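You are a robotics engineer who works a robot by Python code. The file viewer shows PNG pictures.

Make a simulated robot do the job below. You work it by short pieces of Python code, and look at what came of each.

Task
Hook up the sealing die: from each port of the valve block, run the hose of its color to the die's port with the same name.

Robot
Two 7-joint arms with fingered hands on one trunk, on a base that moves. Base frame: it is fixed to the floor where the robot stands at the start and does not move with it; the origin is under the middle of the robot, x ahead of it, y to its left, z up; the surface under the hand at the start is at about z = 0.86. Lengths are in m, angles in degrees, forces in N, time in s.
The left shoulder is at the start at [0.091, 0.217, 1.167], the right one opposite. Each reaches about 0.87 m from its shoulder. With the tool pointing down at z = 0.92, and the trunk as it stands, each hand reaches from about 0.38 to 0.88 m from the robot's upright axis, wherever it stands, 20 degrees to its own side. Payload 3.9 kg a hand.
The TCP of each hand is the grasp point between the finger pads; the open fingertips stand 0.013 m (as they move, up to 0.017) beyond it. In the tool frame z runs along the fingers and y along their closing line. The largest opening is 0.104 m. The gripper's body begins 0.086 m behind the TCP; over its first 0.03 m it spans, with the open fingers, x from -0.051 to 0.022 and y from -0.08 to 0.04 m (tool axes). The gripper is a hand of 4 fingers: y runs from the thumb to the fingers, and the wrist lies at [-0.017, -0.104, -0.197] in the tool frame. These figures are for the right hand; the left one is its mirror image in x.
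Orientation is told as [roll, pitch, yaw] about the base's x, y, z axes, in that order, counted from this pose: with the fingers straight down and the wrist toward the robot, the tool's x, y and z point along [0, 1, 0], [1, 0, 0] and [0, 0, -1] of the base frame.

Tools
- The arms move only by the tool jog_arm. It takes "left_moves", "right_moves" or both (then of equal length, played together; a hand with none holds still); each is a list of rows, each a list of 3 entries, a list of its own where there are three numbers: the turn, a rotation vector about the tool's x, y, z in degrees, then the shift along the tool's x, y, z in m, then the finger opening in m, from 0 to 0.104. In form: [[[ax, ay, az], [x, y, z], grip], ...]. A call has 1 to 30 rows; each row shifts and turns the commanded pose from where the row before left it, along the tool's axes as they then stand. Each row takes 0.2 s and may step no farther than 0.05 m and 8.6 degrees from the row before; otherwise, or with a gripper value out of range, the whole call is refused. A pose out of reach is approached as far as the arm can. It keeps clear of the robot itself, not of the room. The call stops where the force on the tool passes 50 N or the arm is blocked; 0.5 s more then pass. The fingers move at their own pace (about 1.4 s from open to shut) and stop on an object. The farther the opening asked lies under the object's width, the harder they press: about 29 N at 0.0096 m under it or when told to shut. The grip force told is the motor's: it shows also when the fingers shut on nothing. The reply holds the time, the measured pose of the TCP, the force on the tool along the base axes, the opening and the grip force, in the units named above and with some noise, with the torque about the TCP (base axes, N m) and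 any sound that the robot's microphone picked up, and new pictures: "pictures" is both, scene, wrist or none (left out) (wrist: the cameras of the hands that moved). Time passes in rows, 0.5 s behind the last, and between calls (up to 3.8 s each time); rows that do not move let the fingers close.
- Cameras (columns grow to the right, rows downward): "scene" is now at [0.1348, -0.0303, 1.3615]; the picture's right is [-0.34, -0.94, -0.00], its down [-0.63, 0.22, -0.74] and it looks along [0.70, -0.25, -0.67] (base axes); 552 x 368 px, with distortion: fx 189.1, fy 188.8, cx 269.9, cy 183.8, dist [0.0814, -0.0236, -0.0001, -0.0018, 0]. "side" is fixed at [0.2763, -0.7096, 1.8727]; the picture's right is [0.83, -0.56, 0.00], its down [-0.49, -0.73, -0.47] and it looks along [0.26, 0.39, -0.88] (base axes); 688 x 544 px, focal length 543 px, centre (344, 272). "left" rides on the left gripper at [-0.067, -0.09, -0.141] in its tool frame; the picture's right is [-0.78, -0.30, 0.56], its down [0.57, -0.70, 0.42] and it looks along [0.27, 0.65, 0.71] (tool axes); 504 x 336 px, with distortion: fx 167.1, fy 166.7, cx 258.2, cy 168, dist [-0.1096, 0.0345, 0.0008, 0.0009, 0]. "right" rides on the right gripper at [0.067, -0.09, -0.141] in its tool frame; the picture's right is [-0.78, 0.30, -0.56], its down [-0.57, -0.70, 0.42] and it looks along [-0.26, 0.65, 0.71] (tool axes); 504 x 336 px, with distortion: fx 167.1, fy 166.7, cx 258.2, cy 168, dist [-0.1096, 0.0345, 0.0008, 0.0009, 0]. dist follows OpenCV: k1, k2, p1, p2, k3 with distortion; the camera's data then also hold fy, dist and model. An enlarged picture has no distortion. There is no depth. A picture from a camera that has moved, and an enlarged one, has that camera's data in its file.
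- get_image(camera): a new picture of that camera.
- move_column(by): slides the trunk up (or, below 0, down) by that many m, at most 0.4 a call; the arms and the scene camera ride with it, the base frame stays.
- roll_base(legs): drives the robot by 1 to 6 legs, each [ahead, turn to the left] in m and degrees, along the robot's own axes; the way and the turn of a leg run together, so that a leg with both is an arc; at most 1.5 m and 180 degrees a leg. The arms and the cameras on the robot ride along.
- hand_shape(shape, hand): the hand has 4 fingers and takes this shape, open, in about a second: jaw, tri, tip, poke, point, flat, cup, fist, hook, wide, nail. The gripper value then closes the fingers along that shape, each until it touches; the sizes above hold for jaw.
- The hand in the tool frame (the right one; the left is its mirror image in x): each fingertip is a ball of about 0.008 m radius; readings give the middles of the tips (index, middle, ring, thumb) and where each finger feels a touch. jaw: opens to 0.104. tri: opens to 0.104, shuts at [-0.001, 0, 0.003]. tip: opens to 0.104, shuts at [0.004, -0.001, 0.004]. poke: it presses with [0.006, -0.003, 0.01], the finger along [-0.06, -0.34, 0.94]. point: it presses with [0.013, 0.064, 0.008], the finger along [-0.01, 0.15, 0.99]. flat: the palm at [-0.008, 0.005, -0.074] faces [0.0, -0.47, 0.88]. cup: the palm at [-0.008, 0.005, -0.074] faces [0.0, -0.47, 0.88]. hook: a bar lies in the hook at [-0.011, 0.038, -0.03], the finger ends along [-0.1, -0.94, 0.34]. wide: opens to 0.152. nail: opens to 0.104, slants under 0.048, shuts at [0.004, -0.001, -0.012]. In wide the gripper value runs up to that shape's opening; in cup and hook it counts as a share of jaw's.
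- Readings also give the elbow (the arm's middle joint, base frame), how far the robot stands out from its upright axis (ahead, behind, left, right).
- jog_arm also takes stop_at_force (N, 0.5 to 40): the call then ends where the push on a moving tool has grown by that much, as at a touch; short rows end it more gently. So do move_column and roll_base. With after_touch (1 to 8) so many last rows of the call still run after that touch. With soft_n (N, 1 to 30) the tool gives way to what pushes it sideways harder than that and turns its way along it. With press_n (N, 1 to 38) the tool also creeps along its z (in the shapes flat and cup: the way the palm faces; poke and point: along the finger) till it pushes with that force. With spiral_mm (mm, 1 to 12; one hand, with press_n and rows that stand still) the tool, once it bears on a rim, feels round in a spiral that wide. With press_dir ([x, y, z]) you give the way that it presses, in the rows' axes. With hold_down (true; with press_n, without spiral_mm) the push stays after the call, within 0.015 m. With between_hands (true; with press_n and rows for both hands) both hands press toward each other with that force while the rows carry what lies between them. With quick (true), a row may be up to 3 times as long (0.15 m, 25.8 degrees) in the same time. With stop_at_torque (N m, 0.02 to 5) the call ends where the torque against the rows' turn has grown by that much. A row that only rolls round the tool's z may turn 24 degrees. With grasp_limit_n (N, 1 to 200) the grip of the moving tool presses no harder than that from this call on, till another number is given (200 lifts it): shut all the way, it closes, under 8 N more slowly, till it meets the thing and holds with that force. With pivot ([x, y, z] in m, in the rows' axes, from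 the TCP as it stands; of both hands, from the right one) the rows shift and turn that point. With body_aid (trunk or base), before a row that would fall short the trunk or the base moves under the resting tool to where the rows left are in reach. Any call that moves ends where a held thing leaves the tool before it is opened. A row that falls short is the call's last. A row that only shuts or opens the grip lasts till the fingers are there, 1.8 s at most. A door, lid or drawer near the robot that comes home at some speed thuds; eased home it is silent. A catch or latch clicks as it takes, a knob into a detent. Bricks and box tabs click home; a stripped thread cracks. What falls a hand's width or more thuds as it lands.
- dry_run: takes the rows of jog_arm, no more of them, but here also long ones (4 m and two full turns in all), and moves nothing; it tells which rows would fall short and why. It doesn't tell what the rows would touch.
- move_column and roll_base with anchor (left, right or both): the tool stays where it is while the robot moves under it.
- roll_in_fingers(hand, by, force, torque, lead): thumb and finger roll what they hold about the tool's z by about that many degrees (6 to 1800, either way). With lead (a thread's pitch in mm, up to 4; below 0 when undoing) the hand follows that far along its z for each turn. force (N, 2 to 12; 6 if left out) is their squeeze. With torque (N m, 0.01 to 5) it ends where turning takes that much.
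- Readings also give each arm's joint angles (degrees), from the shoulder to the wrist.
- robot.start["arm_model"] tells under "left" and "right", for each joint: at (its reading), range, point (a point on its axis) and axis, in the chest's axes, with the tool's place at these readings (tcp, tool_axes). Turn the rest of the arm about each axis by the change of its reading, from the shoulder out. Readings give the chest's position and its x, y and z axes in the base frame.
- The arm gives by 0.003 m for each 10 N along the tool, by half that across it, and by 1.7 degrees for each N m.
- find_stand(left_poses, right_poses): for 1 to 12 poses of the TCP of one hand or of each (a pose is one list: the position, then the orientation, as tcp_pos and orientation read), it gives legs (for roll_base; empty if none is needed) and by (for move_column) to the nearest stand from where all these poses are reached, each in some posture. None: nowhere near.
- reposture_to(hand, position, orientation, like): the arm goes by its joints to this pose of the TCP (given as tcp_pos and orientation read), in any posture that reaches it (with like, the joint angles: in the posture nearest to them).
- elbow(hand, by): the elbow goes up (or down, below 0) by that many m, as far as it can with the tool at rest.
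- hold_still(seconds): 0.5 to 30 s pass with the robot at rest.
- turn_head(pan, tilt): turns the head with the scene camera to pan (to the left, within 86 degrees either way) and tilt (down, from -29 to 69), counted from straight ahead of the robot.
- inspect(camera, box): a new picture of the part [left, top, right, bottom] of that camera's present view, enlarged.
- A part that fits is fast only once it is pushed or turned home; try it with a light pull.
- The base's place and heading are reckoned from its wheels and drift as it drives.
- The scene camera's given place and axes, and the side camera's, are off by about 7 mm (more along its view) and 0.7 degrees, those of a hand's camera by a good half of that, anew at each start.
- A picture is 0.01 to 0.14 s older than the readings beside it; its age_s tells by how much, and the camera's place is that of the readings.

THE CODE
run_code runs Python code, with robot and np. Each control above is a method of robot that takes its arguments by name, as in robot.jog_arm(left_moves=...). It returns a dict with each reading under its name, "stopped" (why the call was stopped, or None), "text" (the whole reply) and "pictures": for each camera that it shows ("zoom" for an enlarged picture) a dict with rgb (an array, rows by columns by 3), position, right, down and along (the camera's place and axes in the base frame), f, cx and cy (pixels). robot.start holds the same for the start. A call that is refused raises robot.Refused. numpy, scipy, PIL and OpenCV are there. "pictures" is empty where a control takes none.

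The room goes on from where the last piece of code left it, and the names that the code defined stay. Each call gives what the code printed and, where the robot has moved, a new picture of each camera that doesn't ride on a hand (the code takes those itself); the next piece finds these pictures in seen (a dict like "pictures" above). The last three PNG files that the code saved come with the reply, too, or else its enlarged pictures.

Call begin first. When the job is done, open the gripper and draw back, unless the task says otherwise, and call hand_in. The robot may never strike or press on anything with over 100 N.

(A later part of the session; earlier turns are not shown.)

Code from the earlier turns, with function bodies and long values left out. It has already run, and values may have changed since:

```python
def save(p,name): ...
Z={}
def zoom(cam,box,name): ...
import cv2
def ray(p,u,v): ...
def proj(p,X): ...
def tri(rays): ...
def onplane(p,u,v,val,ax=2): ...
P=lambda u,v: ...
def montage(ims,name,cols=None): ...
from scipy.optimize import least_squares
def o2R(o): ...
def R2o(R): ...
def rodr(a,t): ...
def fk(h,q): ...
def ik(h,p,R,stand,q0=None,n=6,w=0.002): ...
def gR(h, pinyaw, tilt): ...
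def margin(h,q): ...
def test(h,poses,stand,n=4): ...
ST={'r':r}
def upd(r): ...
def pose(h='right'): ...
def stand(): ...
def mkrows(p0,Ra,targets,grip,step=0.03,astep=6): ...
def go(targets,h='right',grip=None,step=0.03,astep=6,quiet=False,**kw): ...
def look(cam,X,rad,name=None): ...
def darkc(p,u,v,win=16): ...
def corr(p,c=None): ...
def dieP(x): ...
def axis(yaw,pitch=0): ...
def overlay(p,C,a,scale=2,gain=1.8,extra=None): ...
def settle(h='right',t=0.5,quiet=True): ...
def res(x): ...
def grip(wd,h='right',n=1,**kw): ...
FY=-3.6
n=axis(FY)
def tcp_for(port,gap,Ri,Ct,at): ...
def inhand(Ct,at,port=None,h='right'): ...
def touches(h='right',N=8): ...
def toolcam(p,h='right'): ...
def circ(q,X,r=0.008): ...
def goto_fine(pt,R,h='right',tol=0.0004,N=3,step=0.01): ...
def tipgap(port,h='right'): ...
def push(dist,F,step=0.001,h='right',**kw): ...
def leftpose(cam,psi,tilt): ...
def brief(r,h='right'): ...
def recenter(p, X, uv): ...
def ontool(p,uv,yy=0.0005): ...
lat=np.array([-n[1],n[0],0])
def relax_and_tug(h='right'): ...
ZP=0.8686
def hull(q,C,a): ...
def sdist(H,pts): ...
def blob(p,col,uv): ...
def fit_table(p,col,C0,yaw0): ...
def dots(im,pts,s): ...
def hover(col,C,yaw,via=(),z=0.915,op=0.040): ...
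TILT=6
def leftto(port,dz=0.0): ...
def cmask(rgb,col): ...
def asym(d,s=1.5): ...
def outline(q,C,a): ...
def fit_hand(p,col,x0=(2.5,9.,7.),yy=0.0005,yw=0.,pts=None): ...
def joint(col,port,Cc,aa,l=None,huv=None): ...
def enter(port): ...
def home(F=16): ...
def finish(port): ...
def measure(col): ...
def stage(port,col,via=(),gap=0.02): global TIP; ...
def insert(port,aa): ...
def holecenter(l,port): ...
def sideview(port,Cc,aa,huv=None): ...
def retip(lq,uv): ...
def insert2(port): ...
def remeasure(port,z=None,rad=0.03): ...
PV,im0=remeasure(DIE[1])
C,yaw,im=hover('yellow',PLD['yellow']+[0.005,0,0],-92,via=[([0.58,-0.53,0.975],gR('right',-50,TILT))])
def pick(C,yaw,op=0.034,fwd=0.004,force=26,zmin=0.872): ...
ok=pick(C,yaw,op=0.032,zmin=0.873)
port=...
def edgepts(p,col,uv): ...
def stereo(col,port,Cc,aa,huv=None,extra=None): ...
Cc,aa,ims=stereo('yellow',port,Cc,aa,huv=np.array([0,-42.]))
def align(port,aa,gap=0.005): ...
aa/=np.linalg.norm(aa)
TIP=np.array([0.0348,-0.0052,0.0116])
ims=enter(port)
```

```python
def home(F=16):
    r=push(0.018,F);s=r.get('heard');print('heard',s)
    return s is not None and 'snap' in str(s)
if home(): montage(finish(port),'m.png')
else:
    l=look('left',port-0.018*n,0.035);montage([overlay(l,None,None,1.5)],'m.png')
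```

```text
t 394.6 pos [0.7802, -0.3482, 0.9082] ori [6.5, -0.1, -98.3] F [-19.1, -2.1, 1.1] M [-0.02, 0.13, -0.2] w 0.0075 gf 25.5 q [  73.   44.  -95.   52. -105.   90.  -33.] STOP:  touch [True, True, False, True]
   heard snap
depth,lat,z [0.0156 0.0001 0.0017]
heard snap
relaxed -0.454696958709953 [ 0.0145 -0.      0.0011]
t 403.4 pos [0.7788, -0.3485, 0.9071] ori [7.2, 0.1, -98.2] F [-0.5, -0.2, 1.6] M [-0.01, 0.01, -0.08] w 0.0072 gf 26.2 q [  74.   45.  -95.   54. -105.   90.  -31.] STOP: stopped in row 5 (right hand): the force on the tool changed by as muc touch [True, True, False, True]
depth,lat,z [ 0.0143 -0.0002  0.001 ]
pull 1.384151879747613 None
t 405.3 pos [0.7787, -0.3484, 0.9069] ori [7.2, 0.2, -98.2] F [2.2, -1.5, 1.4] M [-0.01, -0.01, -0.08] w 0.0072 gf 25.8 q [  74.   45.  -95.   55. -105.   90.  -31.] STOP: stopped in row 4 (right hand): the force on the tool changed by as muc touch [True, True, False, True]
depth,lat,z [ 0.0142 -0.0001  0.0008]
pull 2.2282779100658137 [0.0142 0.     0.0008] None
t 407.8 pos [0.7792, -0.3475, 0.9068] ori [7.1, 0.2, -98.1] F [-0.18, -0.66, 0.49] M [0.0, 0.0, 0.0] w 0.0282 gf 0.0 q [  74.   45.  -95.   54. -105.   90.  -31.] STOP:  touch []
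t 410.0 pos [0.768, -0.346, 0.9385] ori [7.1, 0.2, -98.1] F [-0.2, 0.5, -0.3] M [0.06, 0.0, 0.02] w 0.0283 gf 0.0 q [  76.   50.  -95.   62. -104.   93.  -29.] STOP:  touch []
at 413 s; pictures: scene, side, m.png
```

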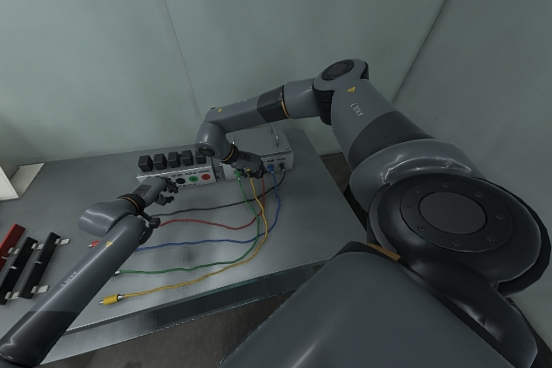

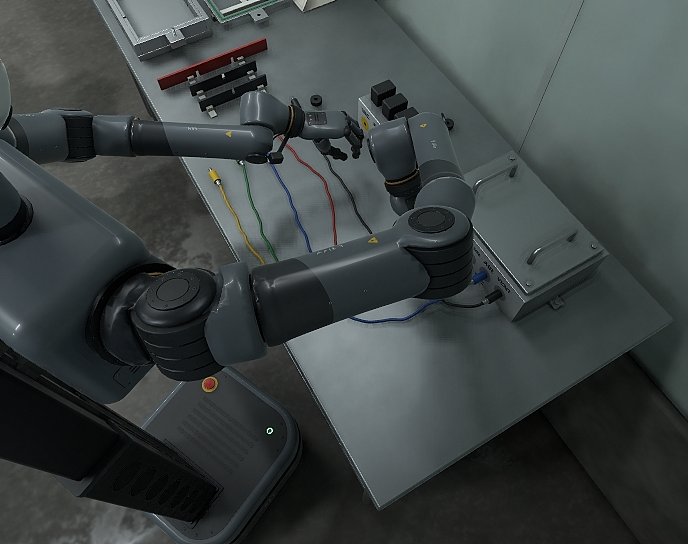

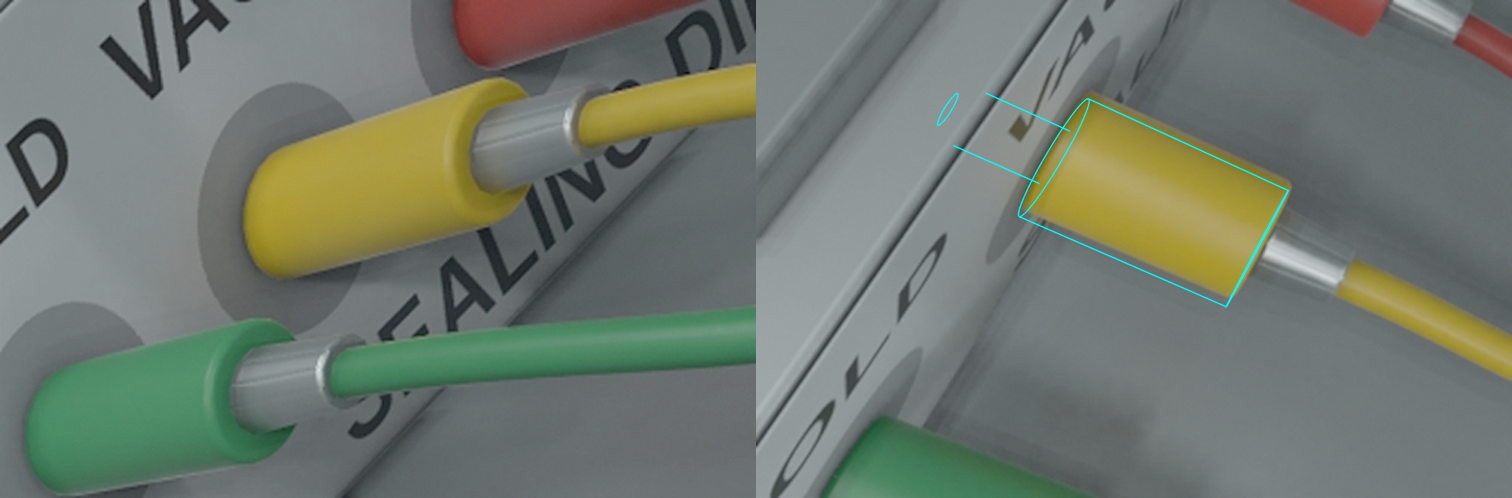

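```python
tp,tR=pose();go([(tp+[-0.02,0,0.06],tR),([0.62,-0.50,1.10],gR('right',FY,7))],step=0.02)
pl_,Rl_=pose('left');go([(pl_+[-0.02,0,0.08],Rl_),([0.60,0.20,1.16],o2R([0,-25,10]))],h='left',step=0.02)
settle(t=1.5)
zoom('side',[180,60,520,340],'ov')
PVv=[('v4',[0.785,-0.168,0.905],FY),('v0',[0.80,0.027,0.905],FY),('mid',[0.72,0.05,0.97],40),('blk',[0.755,0.19,0.874],86),('red',[0.66,0.19,0.874],86),('blu',[0.60,0.11,0.874],86),('yel',[0.47,0.12,0.874],86)]
def test(h,poses,stand,q):
    for name,p,yaw in poses:
        o=ik(h,p,gR(h,yaw,7),stand,q0=q,n=1)
        q=o[0][2];print(name,'err %.4f'%o[0][1],q.round(0),'minmargin',margin(h,q).min().round(0),'elbow',fk(h,q)[2][3].round(2))
for st in [(0.12,0.10,20,1.3),(0.12,0.18,35,1.3),(0.10,0.12,50,1.3),(0.12,0.25,20,1.3)]:
    print(st);test('right',PVv,st,np.array([77,67,-109,74,-106,76,-33.]))
```

```text
t 416.5 pos [0.6213, -0.4993, 1.1014] ori [7.0, 0.0, -93.5] F [0.0, -0.6, -0.9] M [0.01, 0.04, -0.01] w 0.0283 gf 0.2 q [  86.  103.  -92.  120. -104.  103.  -32.] STOP:  touch []
t 421.0 pos [0.6002, 0.2008, 1.1617] ori [-0.2, -25.1, 9.9] F [-0.2, -0.5, -0.2] M [0.02, 0.01, 0.01] w 0.0103 gf 0.1 q [ 18.  65. -18. 124.  32. -52.  44.] STOP:  touch []
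(0.12, 0.1, 20, 1.3)
v4 err 0.0000 [  69.   70.  -97.   71. -110.   79.  -39.] minmargin 36.0 elbow [ 0.27 -0.44  0.  ]
v0 err 0.0000 [  78.   40. -104.   51. -100.   86.  -34.] minmargin 29.0 elbow [ 0.36 -0.32 -0.02]
mid err 0.0000 [  87.   63. -103.  100. -119.   80.  -44.] minmargin 35.0 elbow [ 0.31 -0.4   0.06]
blk err 0.0000 [  77.   44. -101.   79. -133.   50.  -76.] minmargin 31.0 elbow [ 0.35 -0.34 -0.02]
red err 0.0000 [  80.   45. -105.   98. -140.   61.  -59.] minmargin 24.0 elbow [ 0.35 -0.34 -0.  ]
blu err 0.0000 [  72.   60. -103.  118. -152.   67.  -56.] minmargin 12.0 elbow [ 0.31 -0.41 -0.01]
yel err 0.0000 [  95.   28. -127.  127. -144.   77.  -14.] minmargin 17.0 elbow [ 0.38 -0.24  0.04]
(0.12, 0.18, 35, 1.3)
v4 err 0.0000 [  34.   97.  -74.   79. -109.   68.  -45.] minmargin 47.0 elbow [ 0.13 -0.51  0.03]
v0 err 0.0000 [  64.   78.  -96.   76. -106.   82.  -30.] minmargin 33.0 elbow [ 0.24 -0.47  0.01]
mid err 0.0000 [  41.  101.  -65.  118. -127.   76.  -50.] minmargin 26.0 elbow [ 0.13 -0.5   0.06]
blk err 0.0000 [  47.   80.  -77.  102. -144.   51.  -78.] minmargin 20.0 elbow [ 0.21 -0.48 -0.02]
red err 0.0000 [  43.   83.  -76.  120. -154.   62.  -65.] minmargin 10.0 elbow [ 0.19 -0.49 -0.02]
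blu err 0.0001 [  -8.   90.  -33.  132. -163.   60.  -69.] minmargin 1.0 elbow [ 0.08 -0.51 -0.02]
yel err 0.0001 [  90.   35. -147.  141. -158.   85.   11.] minmargin 0.0 elbow [ 0.37 -0.29  0.02]
(0.1, 0.12, 50, 1.3)
v4 err 0.0000 [  6. 107. -61.  80. -97.  60. -41.] minmargin 40.0 elbow [ 0.09 -0.51  0.06]
v0 err 0.0000 [  50.   90.  -87.   78. -102.   80.  -29.] minmargin 35.0 elbow [ 0.18 -0.5   0.02]
mid err 0.0000 [  -1.  115.  -32.  117. -118.   68.  -41.] minmargin 27.0 elbow [ 0.1  -0.49  0.11]
blk err 0.0000 [  31.   90.  -65.  103. -143.   50.  -72.] minmargin 21.0 elbow [ 0.15 -0.5  -0.  ]
red err 0.0000 [  27.   91.  -64.  120. -152.   62.  -59.] minmargin 12.0 elbow [ 0.14 -0.51 -0.  ]
blu err 0.0001 [ -13.   98.  -33.  133. -162.   62.  -51.] minmargin 2.0 elbow [ 0.08 -0.51  0.02]
yel err 0.0001 [  83.   53. -143.  141. -159.   87.    6.] minmargin 3.0 elbow [ 0.33 -0.38  0.01]
(0.12, 0.25, 20, 1.3)
v4 err 0.0000 [  56.   82.  -88.   66. -112.   69.  -54.] minmargin 46.0 elbow [ 0.21 -0.48  0.  ]
v0 err 0.0000 [  72.   62. -100.   66. -107.   80.  -39.] minmargin 35.0 elbow [ 0.3  -0.42 -0.  ]
mid err 0.0000 [  64.   90.  -84.  111. -129.   73.  -58.] minmargin 33.0 elbow [ 0.19 -0.49  0.04]
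blk err 0.0000 [  58.   70.  -83.   94. -141.   46.  -88.] minmargin 23.0 elbow [ 0.26 -0.45 -0.03]
red err 0.0000 [  48.   75.  -78.  114. -152.   57.  -78.] minmargin 12.0 elbow [ 0.22 -0.47 -0.03]
blu err 0.0000 [  -3.   82.  -31.  126. -158.   53.  -91.] minmargin 6.0 elbow [ 0.09 -0.51 -0.06]
yel err 0.0061 [ -58.    2.    4.  139. -164.   47. -172.] minmargin 0.0 elbow [-0.17 -0.2  -0.18]
at 423 s; pictures: scene, side, ov.png
```

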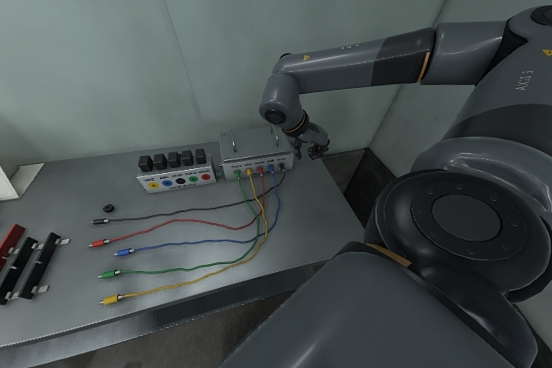

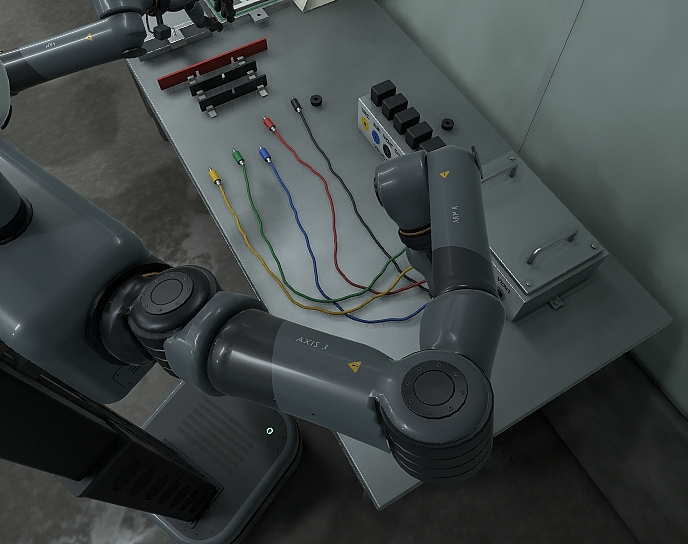

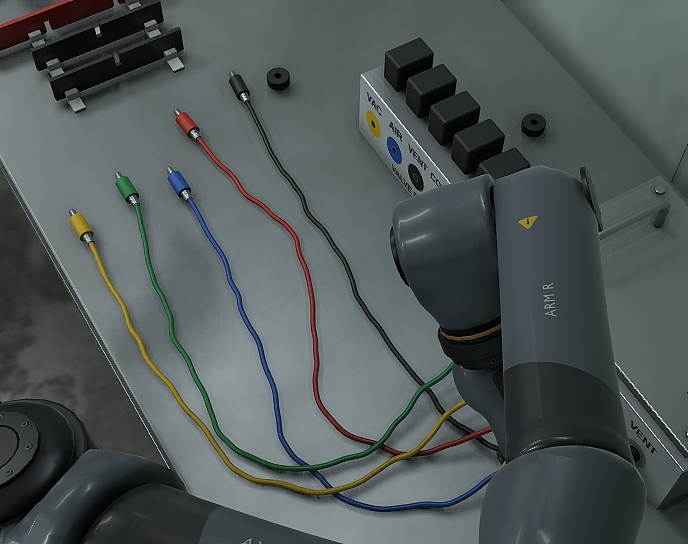

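```python
tp,tR=pose();go([(tp+[0,0,0.04],tR)],step=0.02)
r=upd(robot.roll_base(legs=[[0,68.8],[0.333,0],[0,-69]]));brief(r);brief(r,'left');print(stand(),r['stands out'])
r=upd(robot.turn_head(pan=-25,tilt=52))
```

```text
t 423.5 pos [0.6216, -0.5003, 1.1426] ori [6.9, 0.0, -93.7] F [0.9, 0.1, 1.1] M [0.0, 0.02, -0.02] w 0.0283 gf 0.1 q [  88.  106.  -88.  120. -102.  108.  -36.] STOP:  touch []
t 431.8 pos [0.6277, -0.1674, 1.1424] ori [6.9, 0.0, -93.4] F [0.3, -0.1, 0.4] M [0.02, -0.03, -0.02] w 0.0283 gf 0.0 q [  88.  105.  -88.  120. -102.  108.  -36.] STOP:  touch []
t 431.8 pos [0.6012, 0.532, 1.1597] ori [-0.1, -25.0, 10.3] F [-0.2, -0.3, -0.5] M [-0.01, 0.02, 0.0] w 0.0103 gf 0.1 q [ 18.  65. -19. 124.  32. -53.  44.] STOP:  touch []
(0.1076, 0.0768, 20.9, 1.3007) [0.664, 0.236, 0.555, 0.568]
at 433 s; pictures: scene, side
```

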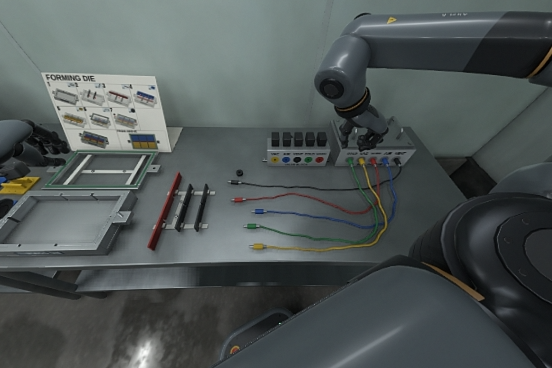

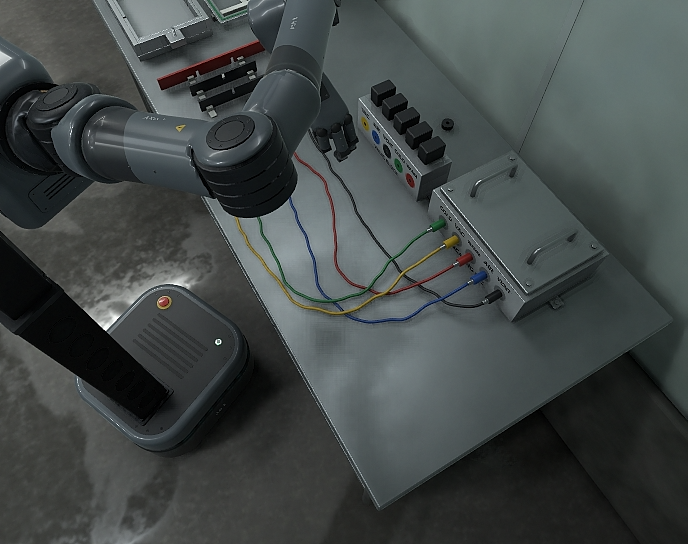

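```python
VAL=np.array([[0.8313,0.027,0.899],[0.8284,-0.022,0.899],[0.8243,-0.071,0.899],[0.8207,-0.120,0.899],[0.8173,-0.169,0.899]])
V2=[]
for pt,yaw,tl in [([0.68,-0.16,0.95],FY,8),([0.72,-0.08,0.94],FY,20),([0.72,0.0,0.94],FY,8),([0.66,-0.08,0.95],25,12),([0.68,0.06,0.95],10,20)]:
    r=go([(pt,gR('right',yaw,tl))],step=0.02)
    settle(t=2)
    V2.append(look('right',VAL,0.035))
montage([overlay(v,None,None,1,gain=1.5,extra=VAL) for v in V2],'m.png',3)
```

```text
t 435.5 pos [0.6789, -0.1603, 0.9496] ori [8.1, 0.2, -93.3] F [-0.4, 0.4, 0.1] M [-0.04, -0.01, 0.0] w 0.0283 gf 0.0 q [  72.   83.  -97.  101. -113.   87.  -25.] STOP:  touch []
t 439.1 pos [0.72, -0.0787, 0.9412] ori [19.9, -0.4, -93.8] F [-0.5, -0.8, -0.2] M [0.04, -0.01, 0.0] w 0.0283 gf 0.0 q [  72.   68.  -95.   94. -119.   91.  -10.] STOP:  touch []
t 443.0 pos [0.7207, -0.0002, 0.9375] ori [8.1, 0.0, -93.4] F [0.6, -0.2, -0.1] M [0.0, 0.0, -0.03] w 0.0283 gf 0.1 q [  74.   54.  -91.   79. -109.   96.  -21.] STOP:  touch []
t 447.3 pos [0.6586, -0.0791, 0.9521] ori [12.3, 0.0, -65.1] F [1.0, -0.3, -0.1] M [-0.01, -0.02, 0.04] w 0.0283 gf 0.0 q [  74.   81.  -98.  116. -128.   83.  -28.] STOP:  touch []
t 451.5 pos [0.6808, 0.0598, 0.9493] ori [19.9, -0.1, -79.9] F [0.6, 0.6, -0.3] M [0.01, -0.02, -0.01] w 0.0283 gf 0.0 q [  76.   52.  -92.   95. -122.   97.   -9.] STOP:  touch []
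at 453 s; pictures: scene, side, m.png
```

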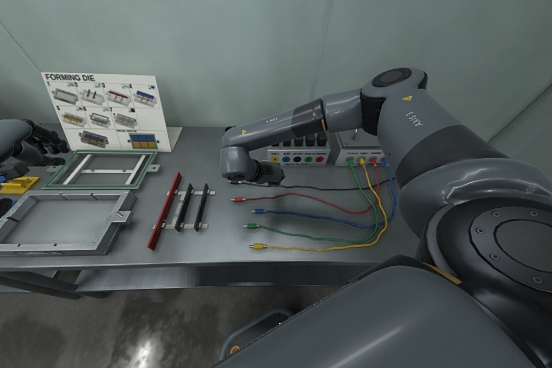

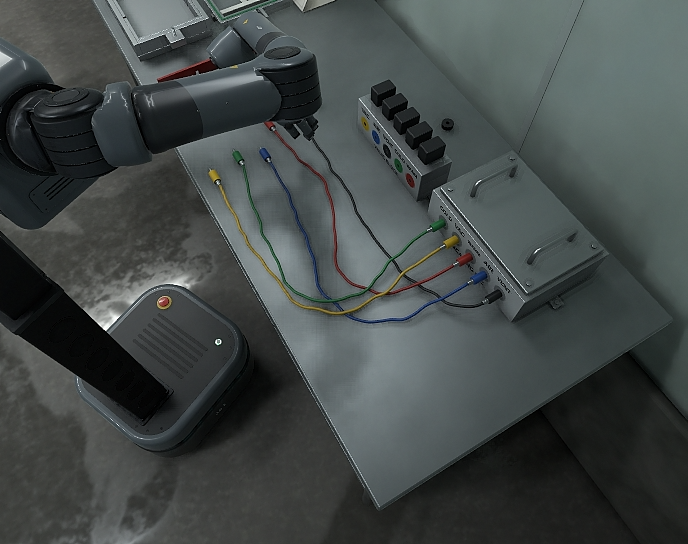

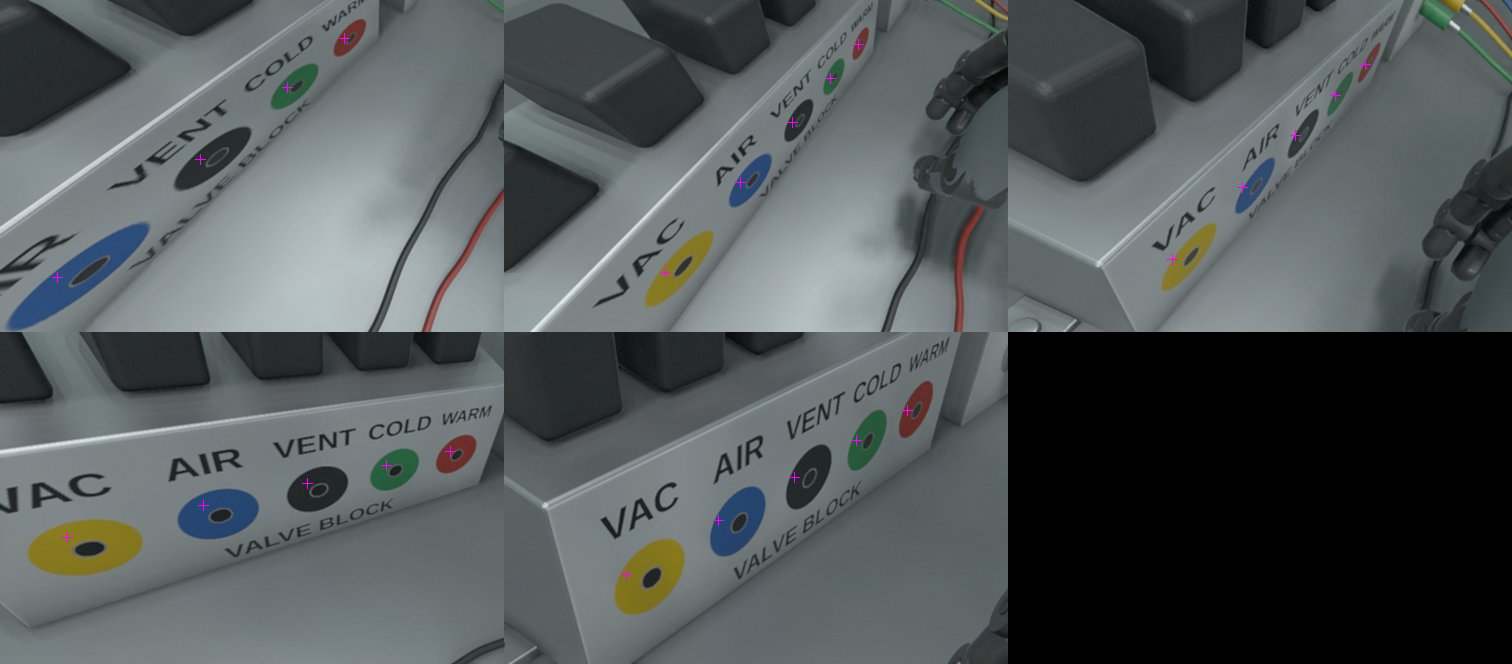

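```python
raw={0:{1:(90,270),2:(217,157),3:(296,86),4:(350,37)},
1:{0:(683-504,266),1:(752-504,179),2:(800-504,120),3:(834-504,76),4:(862-504,43)},
2:{0:(1191-1008,256),1:(1257-1008,185),2:(1305-1008,132),3:(1341-1008,93),4:(1370-1008,62)},
3:{0:(89,548-332),1:(220,515-332),2:(319,490-332),3:(396,470-332),4:(457,455-332)},
4:{0:(652-504,578-332),1:(739-504,522-332),2:(809-504,477-332),3:(868-504,441-332),4:(917-504,410-332)}}
OB=[(V2[i],k,np.array(uv,float)) for i,dv in raw.items() for k,uv in dv.items()]
def resv(x,zfix=None):
    P=dieP(x);out=[]
    for p,k,uv in OB:
        o,d=ray(corr(p),*uv);out+=list(np.cross(P[k]-o,d)/0.0005)
    return np.r_[out,0 if zfix is None else (x[2]-zfix)/0.0001]
for zf in (None,0.899):
    o=least_squares(resv,[0.82,-0.07,0.899,-3.5,0.0487],args=(zf,),x_scale=[.001]*3+[.1,.001]);print(o.x,np.sqrt(np.mean(o.fun**2))*.5)
    if zf is None: VX=o.x.copy()
for k in range(5): print(tri([ray(corr(p),*uv) for p,kk,uv in OB if kk==k]))
print('block corner',tri([ray(corr(V2[2]),1100-1008,265),ray(corr(V2[4]),545-504,507-332)]))
print('valve top',tri([ray(a_,*u) for a_,u in [(Z['a'],(73,165)),(Z['c'],(116,39))]]),tri([ray(a_,*u) for a_,u in [(Z['a'],(410,123)),(Z['c'],(229,176))]]))
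```

```text
[ 0.8194 -0.0749  0.8992 -3.0905  0.0488] 0.7791134866175228
[ 0.8194 -0.075   0.899  -3.091   0.0488] 0.7796271758229757
(array([0.8251, 0.0223, 0.8982]), [0.001223142245443705, 0.001133612780525372, 0.001485256815885051, 0.0014534458444128407])
(array([ 0.8219, -0.0261,  0.8992]), [0.00037376085725292083, 0.0014036218513299244, 0.0012267819999413768, 0.0017847040301818148, 0.001209645686563575])
(array([ 0.8191, -0.0745,  0.8997]), [0.0005098816146732488, 0.0011295043987947487, 0.0017956557004610897, 0.0019467719993529094, 0.0009048133637098591])
(array([ 0.8169, -0.1235,  0.8992]), [0.0007917114504524117, 0.0015824951678158957, 0.0013938975464637756, 0.001699163892145968, 0.0015161485303422854])
(array([ 0.8141, -0.1728,  0.8989]), [0.0010459179594386374, 0.0004704886808565845, 0.0012741807277961584, 0.0018036940899507008, 0.001467683491558733])
block corner (array([0.8297, 0.054 , 0.9492]), [0.0006137045573100921, 0.0006137045573102124])
valve top (array([0.8479, 0.0303, 1.0005]), [0.007876550242179349, 0.007876550242179252]) (array([ 0.8269, -0.1915,  1.0056]), [0.004289657426240657, 0.004289657426240689])
at 453 s; pictures: none, as the robot has not moved
```

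```python
VAL=dieP(VX);FY=-3.2;n=axis(FY);lat=np.array([-n[1],n[0],0])
ov=Z['ov'];ovq=recenter(ov,VAL[0],(374,124))
PLV={k:onplane(ovq,*uv,ZP) for k,uv in {'black':(240,87),'red':(187,123),'blue':(179,184),'green':(127,189),'yellow':(80,225),'nut':(278,80)}.items()};print(PLV)
YWV={k:np.degrees(np.arctan2(*(onplane(ovq,*u1,ZP)-onplane(ovq,*u2,ZP))[1::-1])) for k,(u1,u2) in {'black':((231,71),(248,102)),'red':((176,109),(197,137)),'blue':((169,168),(188,199)),'green':((117,172),(135,205)),'yellow':((72,208),(90,243))}.items()};print(YWV)
C=PLV['black'];yaw=YWV['black'];Rg=gR('right',yaw,TILT);pg=C-0.0035*axis(yaw)-Rg[:,1]*0.012
go([([0.71,0.12,0.96],gR('right',50,10)),([pg[0],pg[1],0.915],Rg)],grip=0.036,step=0.015,astep=5);settle(t=2)
w=look('right',C,0.06)
montage([overlay(w,C,axis(yaw),2)],'m.png')
```

```text
{'black': array([0.735 , 0.1938, 0.8686]), 'red': array([0.6475, 0.1789, 0.8686]), 'blue': array([0.59  , 0.0992, 0.8686]), 'green': array([0.5338, 0.1278, 0.8686]), 'yellow': array([0.4611, 0.111 , 0.8686]), 'nut': array([0.7821, 0.1767, 0.8686])}
{'black': np.float64(80.18330701235497), 'red': np.float64(88.36910558960787), 'blue': np.float64(84.83031170462624), 'green': np.float64(83.57847832311556), 'yellow': np.float64(83.76304087843629)}
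t 457.1 pos [0.7237, 0.1923, 0.9144] ori [6.1, -0.1, -9.9] F [0.5, -0.2, 0.5] M [-0.02, -0.02, 0.0] w 0.0364 gf 0.0 q [  80.   44.  -97.   84. -130.   62.  -72.] STOP:  touch []
at 459 s; pictures: scene, side, m.png
```

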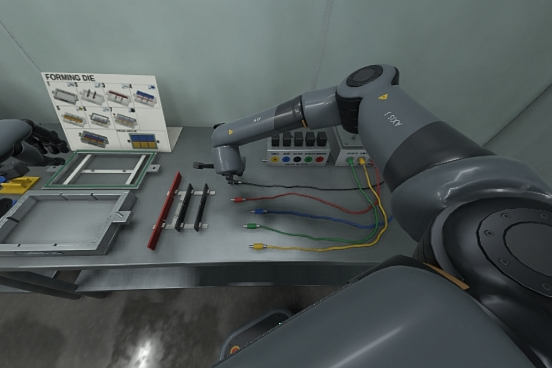

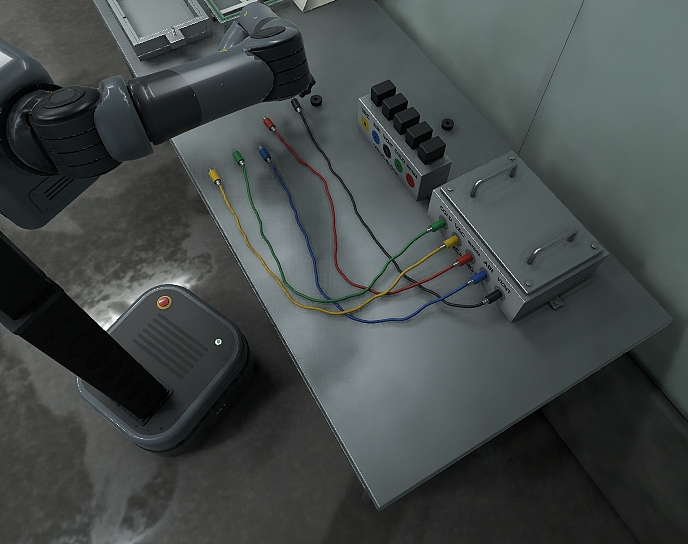

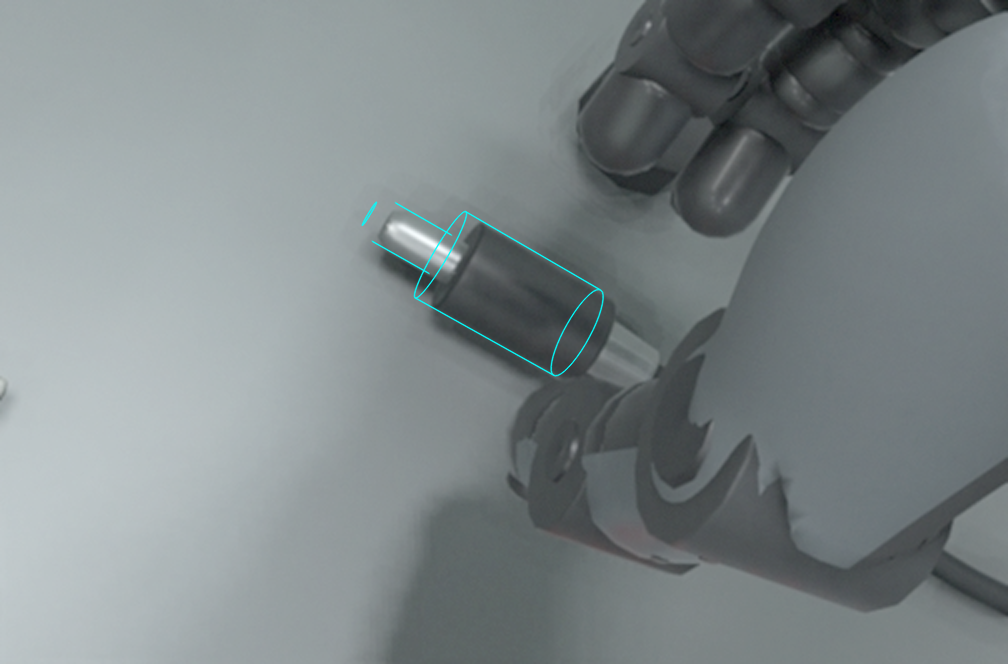

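```python
q=corr(w);C=onplane(q,527/2,304/2,ZP);t1=onplane(q,387/2,224/2,ZP);yaw=np.degrees(np.arctan2(*(t1-C)[1::-1]));print(C,yaw,np.linalg.norm(t1-C),onplane(q,630/2,140/2,0.866))
def pick(C,yaw,op=0.034,fwd=0.003,force=25,zmin=0.872):
    Rg=gR('right',yaw,TILT);pg=C-fwd*axis(yaw)
    go([([pg[0],pg[1],0.895],Rg)],grip=op,step=0.01,quiet=True);settle(t=1.2)
    go([([pg[0],pg[1],0.880],Rg)],step=0.004,stop_at_force=4,quiet=True);settle(t=1.2)
    r=go([([pg[0],pg[1],zmin],Rg)],step=0.001,stop_at_force=2.0);settle(t=0.6)
    tp,tR=pose();print('xy err',(pg-tp)[:2])
    if tp[2]>0.878: print('TOO HIGH');return False
    if op>0.027: grip(0.024)
    r=grip(0.0,grasp_limit_n=force,n=3)
    tp,tR=pose();r=go([(tp+[0,0,0.04],tR)],step=0.008)
    return r['right_width']>0.005
def leftto(port,dz=0.0):
    pl_,Rl_=leftpose(port+[-0.233,0.283,0.131+dz],-25,25);return go([(pl_+[-0.02,0.03,0.09],Rl_),(pl_,Rl_)],h='left',step=0.02)
def leftpark():
    p_,R_=pose('left');return go([(p_+[-0.02,0.03,0.09],R_),([0.64,0.52,1.12],o2R([0,-25,-5]))],h='left',step=0.025)
def carry(port,via,gap=0.02):
    global TIP
    Ri=gR('right',FY,8);TIP=np.array([0.032,0.0,0.012])
    go(list(via)+[(port-(gap+0.03)*n-Ri@TIP+[0,0,0.028],Ri)],step=0.012,astep=4);settle(t=1.5)
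ok=pick(C,yaw,op=0.030)
if ok:
    port=VAL[2].copy()
    carry(port,[([0.73,0.14,0.99],gR('right',65,7)),([0.73,0.02,1.01],gR('right',30,7)),([0.735,-0.06,1.0],gR('right',5,7))])
    w=look('right',[port,pose()[0]],0.03)
    montage([overlay(w,None,None,2,extra=[port])],'m.png')
    pl_,Rl_=leftpose(port+[-0.233,0.283,0.131],-25,25);print(pl_)
    print(robot.dry_run(left_moves=mkrows(*pose('left'),[(pl_+[-0.02,0.03,0.09],Rl_),(pl_,Rl_)],0.01))['text'])
```

```text
[0.7341 0.1898 0.8686] 80.11722803448214 0.030178366718331764 [0.7802 0.1738 0.866 ]
t 465.1 pos [0.7324, 0.1857, 0.8813] ori [6.1, -0.2, -10.0] F [0.0, -1.1, 1.7] M [-0.06, -0.05, -0.03] w 0.0293 gf 0.0 q [  77.   42.  -98.   79. -132.   58.  -72.] STOP: stopped in row 4 (right hand): the force on the tool changed by as muc touch [False, True, False, False]
xy err [0.0012 0.0011]
TOO HIGH
at 466 s; pictures: scene, side
```

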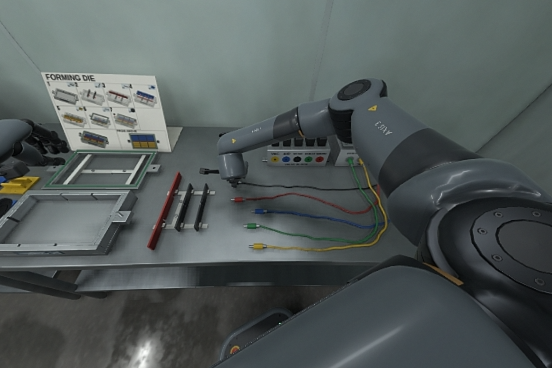

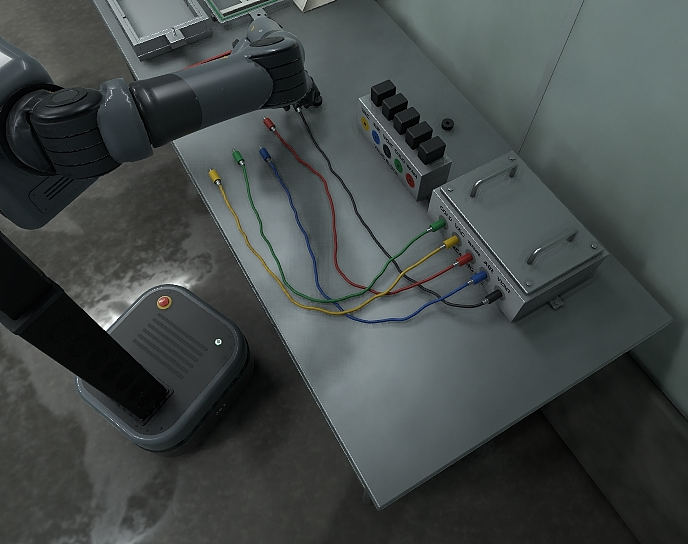

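```python
r=ST['r'];tp,tR=pose();print(r.get('right_touch'),r['right_fingertips'])
t=r['right_touch'][1];print(tp+tR@np.array(t))
w=look('right',C+[0.015,-0.005,0],0.05);s=look('side',C+[0.02,0,0],0.06)
montage([overlay(w,C,axis(yaw),1.5),overlay(s,None,None,1)],'m.png')
```

```text
[None, [-0.0105, 0.0395, 0.002], None, None] [[0.0092, 0.0231, 0.0039], [-0.0109, 0.0228, 0.0035], [-0.0296, -0.0073, -0.0544], [-0.0001, -0.0236, 0.0033]]
[0.7695 0.1688 0.8782]
at 466 s; pictures: m.png
```

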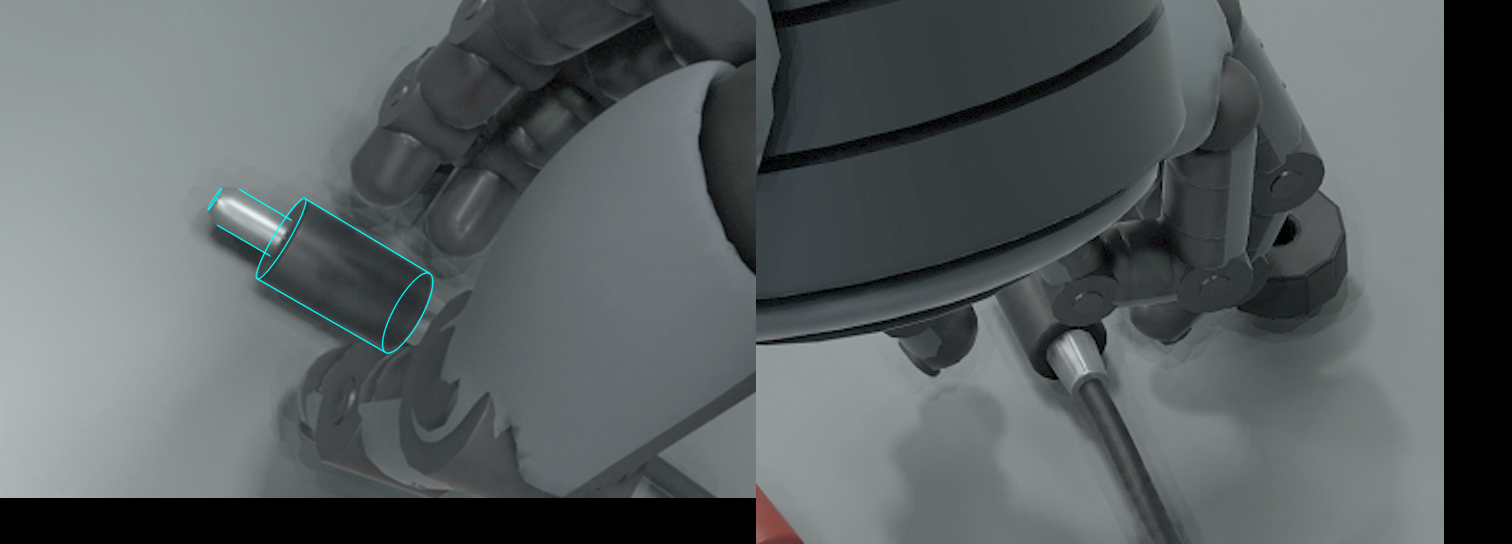

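```python
Rg=gR('right',yaw,TILT);ty=Rg[:,1]
go([(tp+[0,0,0.002],Rg)]);settle(t=0.6)
tp,tR=pose();go([(tp-ty*0.008,Rg),(tp-ty*0.011-[0,0,0.005],Rg),(tp-ty*0.018-[0,0,0.006],Rg)],step=0.001,stop_at_force=4);settle(t=0.6)
tp,tR=pose();go([(tp+ty*0.005+[0,0,0.002],Rg),(tp+ty*0.003+[0,0,0.02],Rg)],step=0.003);settle(t=2)
w=look('right',C-ty*0.012,0.045)
montage([overlay(w,C-ty*0.012,axis(yaw),2)],'m.png')
```

```text
t 466.4 pos [0.7337, 0.1851, 0.8814] ori [6.1, 0.0, -9.9] F [-0.3, -0.6, -0.8] M [-0.03, 0.01, -0.02] w 0.0309 gf 0.0 q [  77.   42.  -98.   79. -132.   58.  -72.] STOP:  touch []
t 472.0 pos [0.7144, 0.1878, 0.8756] ori [6.1, 0.0, -9.9] F [-0.4, 0.3, -0.5] M [0.02, 0.02, 0.03] w 0.0299 gf 0.0 q [  77.   41.  -98.   82. -134.   60.  -69.] STOP:  touch []
t 474.7 pos [0.7183, 0.1873, 0.8967] ori [5.6, 0.1, -9.9] F [-0.7, 0.1, -0.6] M [0.01, 0.0, 0.0] w 0.0299 gf 0.0 q [  78.   43.  -98.   83. -132.   61.  -71.] STOP:  touch []
at 477 s; pictures: scene, side, m.png
```

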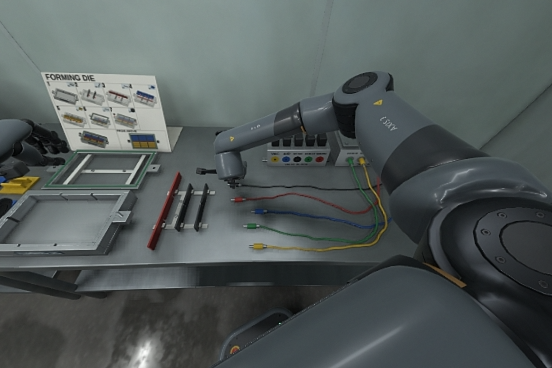

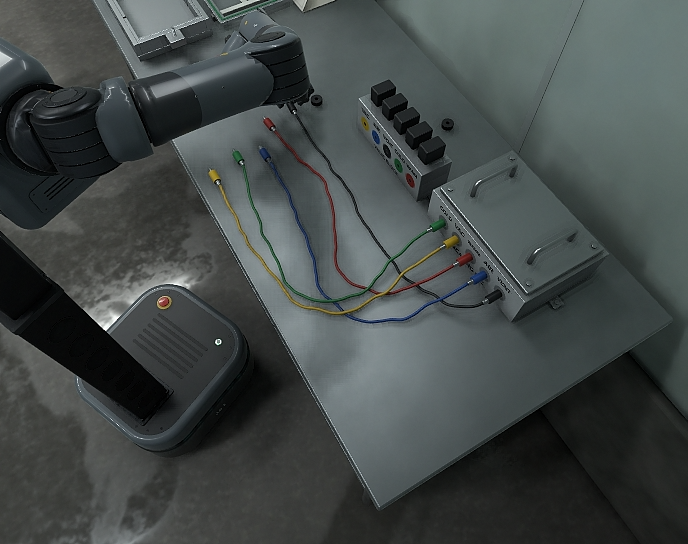

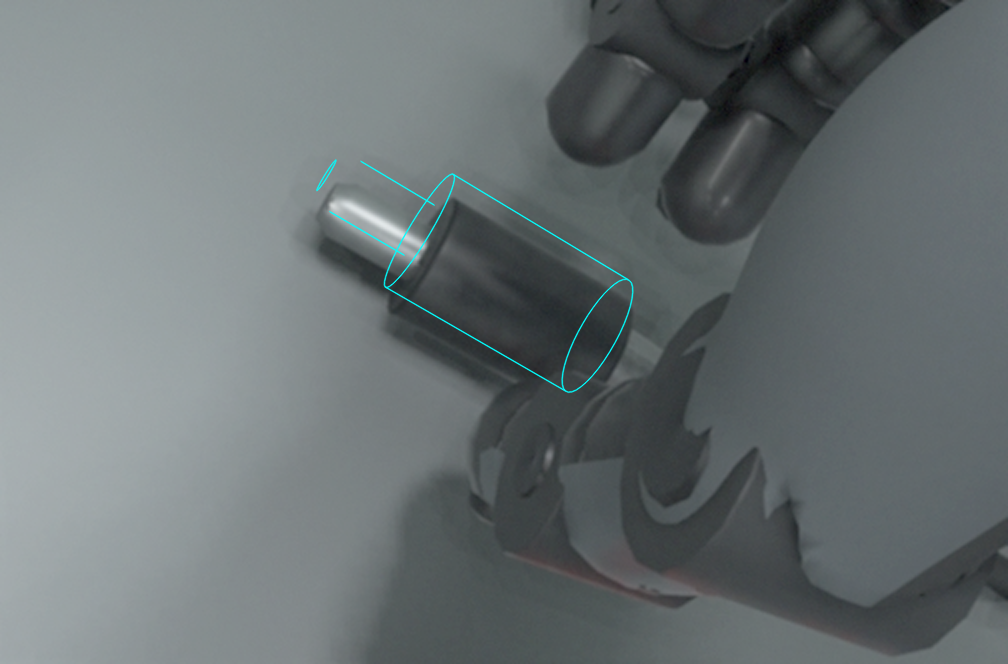

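```python
q=corr(w);C=onplane(q,512.5/2,307/2,ZP);t1=onplane(q,327/2,202/2,ZP);yaw=np.degrees(np.arctan2(*(t1-C)[1::-1]));print(C,yaw,np.linalg.norm(t1-C))
ok=pick(C,yaw,op=0.031)
if ok:
    port=VAL[2].copy()
    carry(port,[([0.72,0.14,0.99],gR('right',65,7)),([0.73,0.02,1.01],gR('right',30,7)),([0.735,-0.06,1.0],gR('right',5,7))])
    w=look('right',[port,pose()[0]],0.03)
    montage([overlay(w,None,None,2,extra=[port])],'m.png')
    pl_,Rl_=leftpose(port+[-0.233,0.283,0.131],-25,25);print(pl_)
    print(robot.dry_run(left_moves=mkrows(*pose('left'),[(pl_+[-0.02,0.03,0.09],Rl_),(pl_,Rl_)],0.01))['text'])
```

```text
[0.719  0.1905 0.8686] 81.03996882359208 0.029935250654226225
t 483.4 pos [0.7198, 0.1879, 0.8739] ori [6.1, -0.2, -8.8] F [0.1, -0.7, 2.0] M [-0.06, -0.05, 0.03] w 0.03 gf 0.0 q [  76.   42.  -98.   81. -134.   59.  -70.] STOP: stopped in row 10 (right hand): the force on the tool changed by as mu touch [False, True, False, False]
xy err [-0.0012 -0.0004]
t 484.9 pos [0.7195, 0.1884, 0.8747] ori [6.1, -0.1, -8.8] F [0.34, -0.41, 0.92] M [-0.01, 0.0, 0.02] w 0.0235 gf 0.1 q [  76.   42.  -98.   81. -134.   59.  -70.] STOP:  touch [False, True, False, False]
t 486.6 pos [0.7194, 0.1883, 0.875] ori [6.2, -0.1, -8.8] F [-0.1, -0.32, 1.36] M [0.0, -0.02, 0.01] w 0.0134 gf 24.8 q [  76.   42.  -98.   81. -134.   59.  -70.] STOP:  touch [True, True, False, True]
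t 488.2 pos [0.7203, 0.188, 0.9138] ori [6.2, -0.1, -8.8] F [0.5, -0.2, -0.3] M [-0.01, 0.0, -0.01] w 0.0133 gf 24.8 q [  80.   45.  -97.   86. -131.   61.  -72.] STOP:  touch [True, True, False, True]
t 495.5 pos [0.7332, -0.0711, 0.9343] ori [7.8, -0.1, -93.5] F [0.4, 0.5, -0.5] M [0.04, 0.01, 0.01] w 0.0127 gf 24.4 q [  73.   64.  -94.   82. -110.   91.  -26.] STOP:  touch [True, True, False, True]
[0.7426 0.2092 0.9404]
every row is in reach
left fingertips at the last pose, as now bent (base frame): [[0.752, 0.195, 0.944], [0.76, 0.212, 0.944], [0.768, 0.231, 0.947], [0.733, 0.213, 0.933]]
at 497 s; pictures: scene, side, m.png
```

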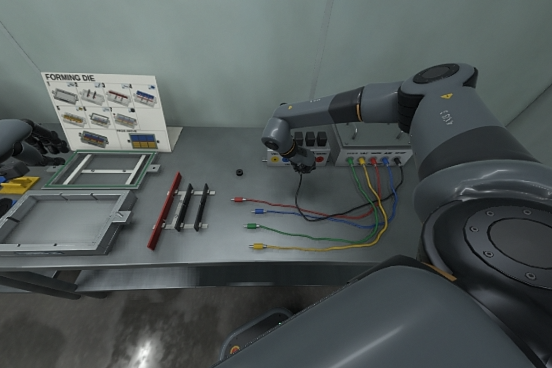

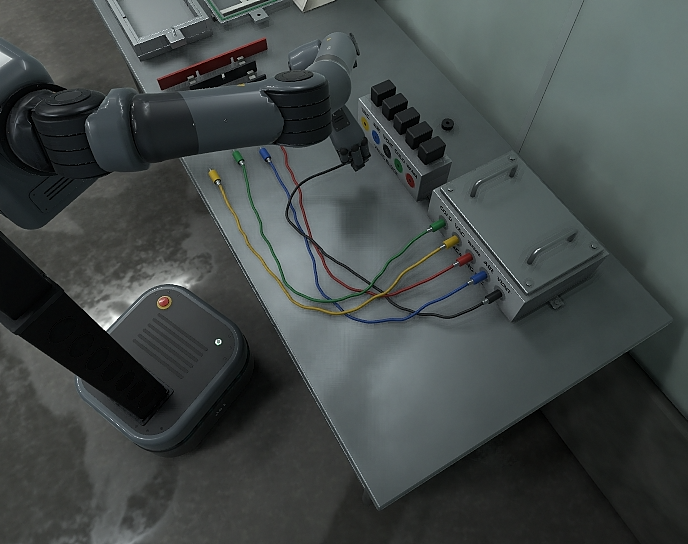

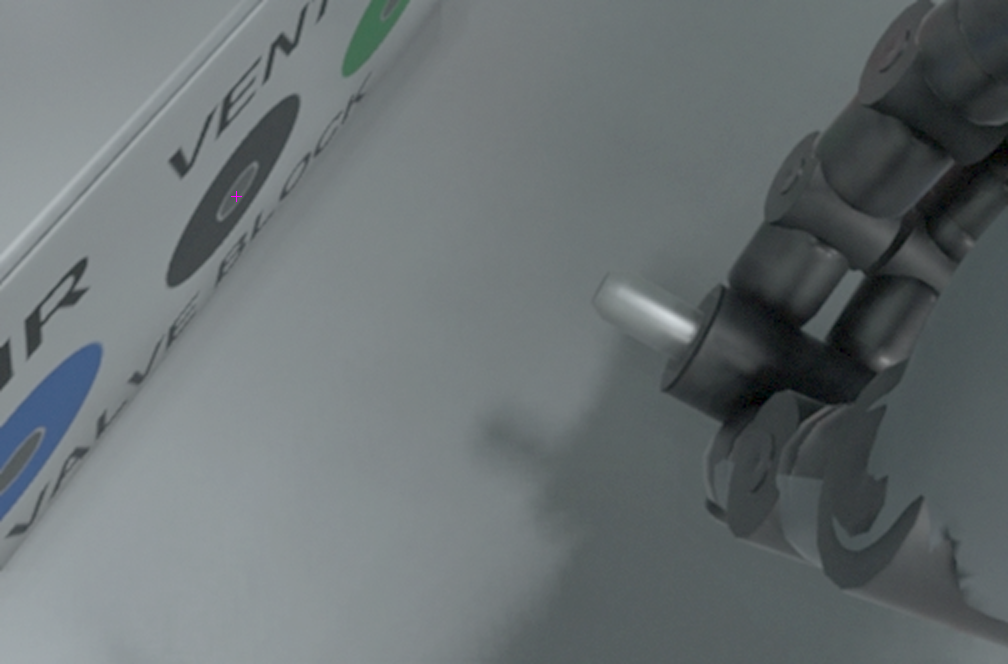

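```python
port=onplane(corr(w),238/2,190.5/2,0.8992);print(port,VAL[2])
wt=corr(toolcam(w));ft=np.array(ST['r']['right_fingertips']);yy=(ft[0,1]*0.55+ft[1,1]*0.45+ft[3,1])/2;print(ft,yy)
TIP=onplane(wt,602/2,287/2,yy,ax=1);sh=onplane(wt,693/2,337/2,yy,ax=1);print(TIP,sh)
aa=np.array([np.cos(0.12),0,np.sin(0.12)]);Cc=TIP-0.03*aa
leftto(port)
Ri=gR('right',FY,8)
go([(port-0.018*n-Ri@TIP,Ri)],step=0.004,stop_at_force=5);settle(t=2)
tp,tR=pose();w=look('right',tp+tR@np.array([0.012,0,0.01]),0.03);l=look('left',port-0.022*n,0.042)
montage([overlay(toolcam(w),Cc,aa,1.5),overlay(l,None,None,1.5,extra=[port])],'m.png');print(tipgap(port))
```

```text
[ 0.8195 -0.0758  0.8992] [ 0.8194 -0.0749  0.8992]
[[ 0.0079  0.0138  0.0032]
 [-0.0109  0.0139  0.0027]
 [-0.0295 -0.0049 -0.0653]
 [ 0.0002 -0.0142  0.0017]] -0.00017750000000000057
[ 0.0288 -0.0002  0.0127] [ 0.0135 -0.0002  0.0103]
t 502.1 pos [0.7445, 0.2066, 0.9391] ori [0.1, -25.1, -25.1] F [0.6, -0.5, 1.1] M [0.0, -0.02, -0.01] w 0.0103 gf 0.0 q [ 39.  20. -56.  81.  21. -26.  24.] STOP:  touch []
t 505.1 pos [0.7733, -0.0721, 0.9087] ori [8.4, 0.0, -92.9] F [-0.6, -0.7, -0.3] M [0.01, 0.01, -0.02] w 0.0126 gf 24.7 q [  71.   57.  -94.   69. -111.   87.  -32.] STOP:  touch [True, True, False, True]
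[-0.0161  0.0015  0.001 ]
at 507 s; pictures: scene, side, m.png
```

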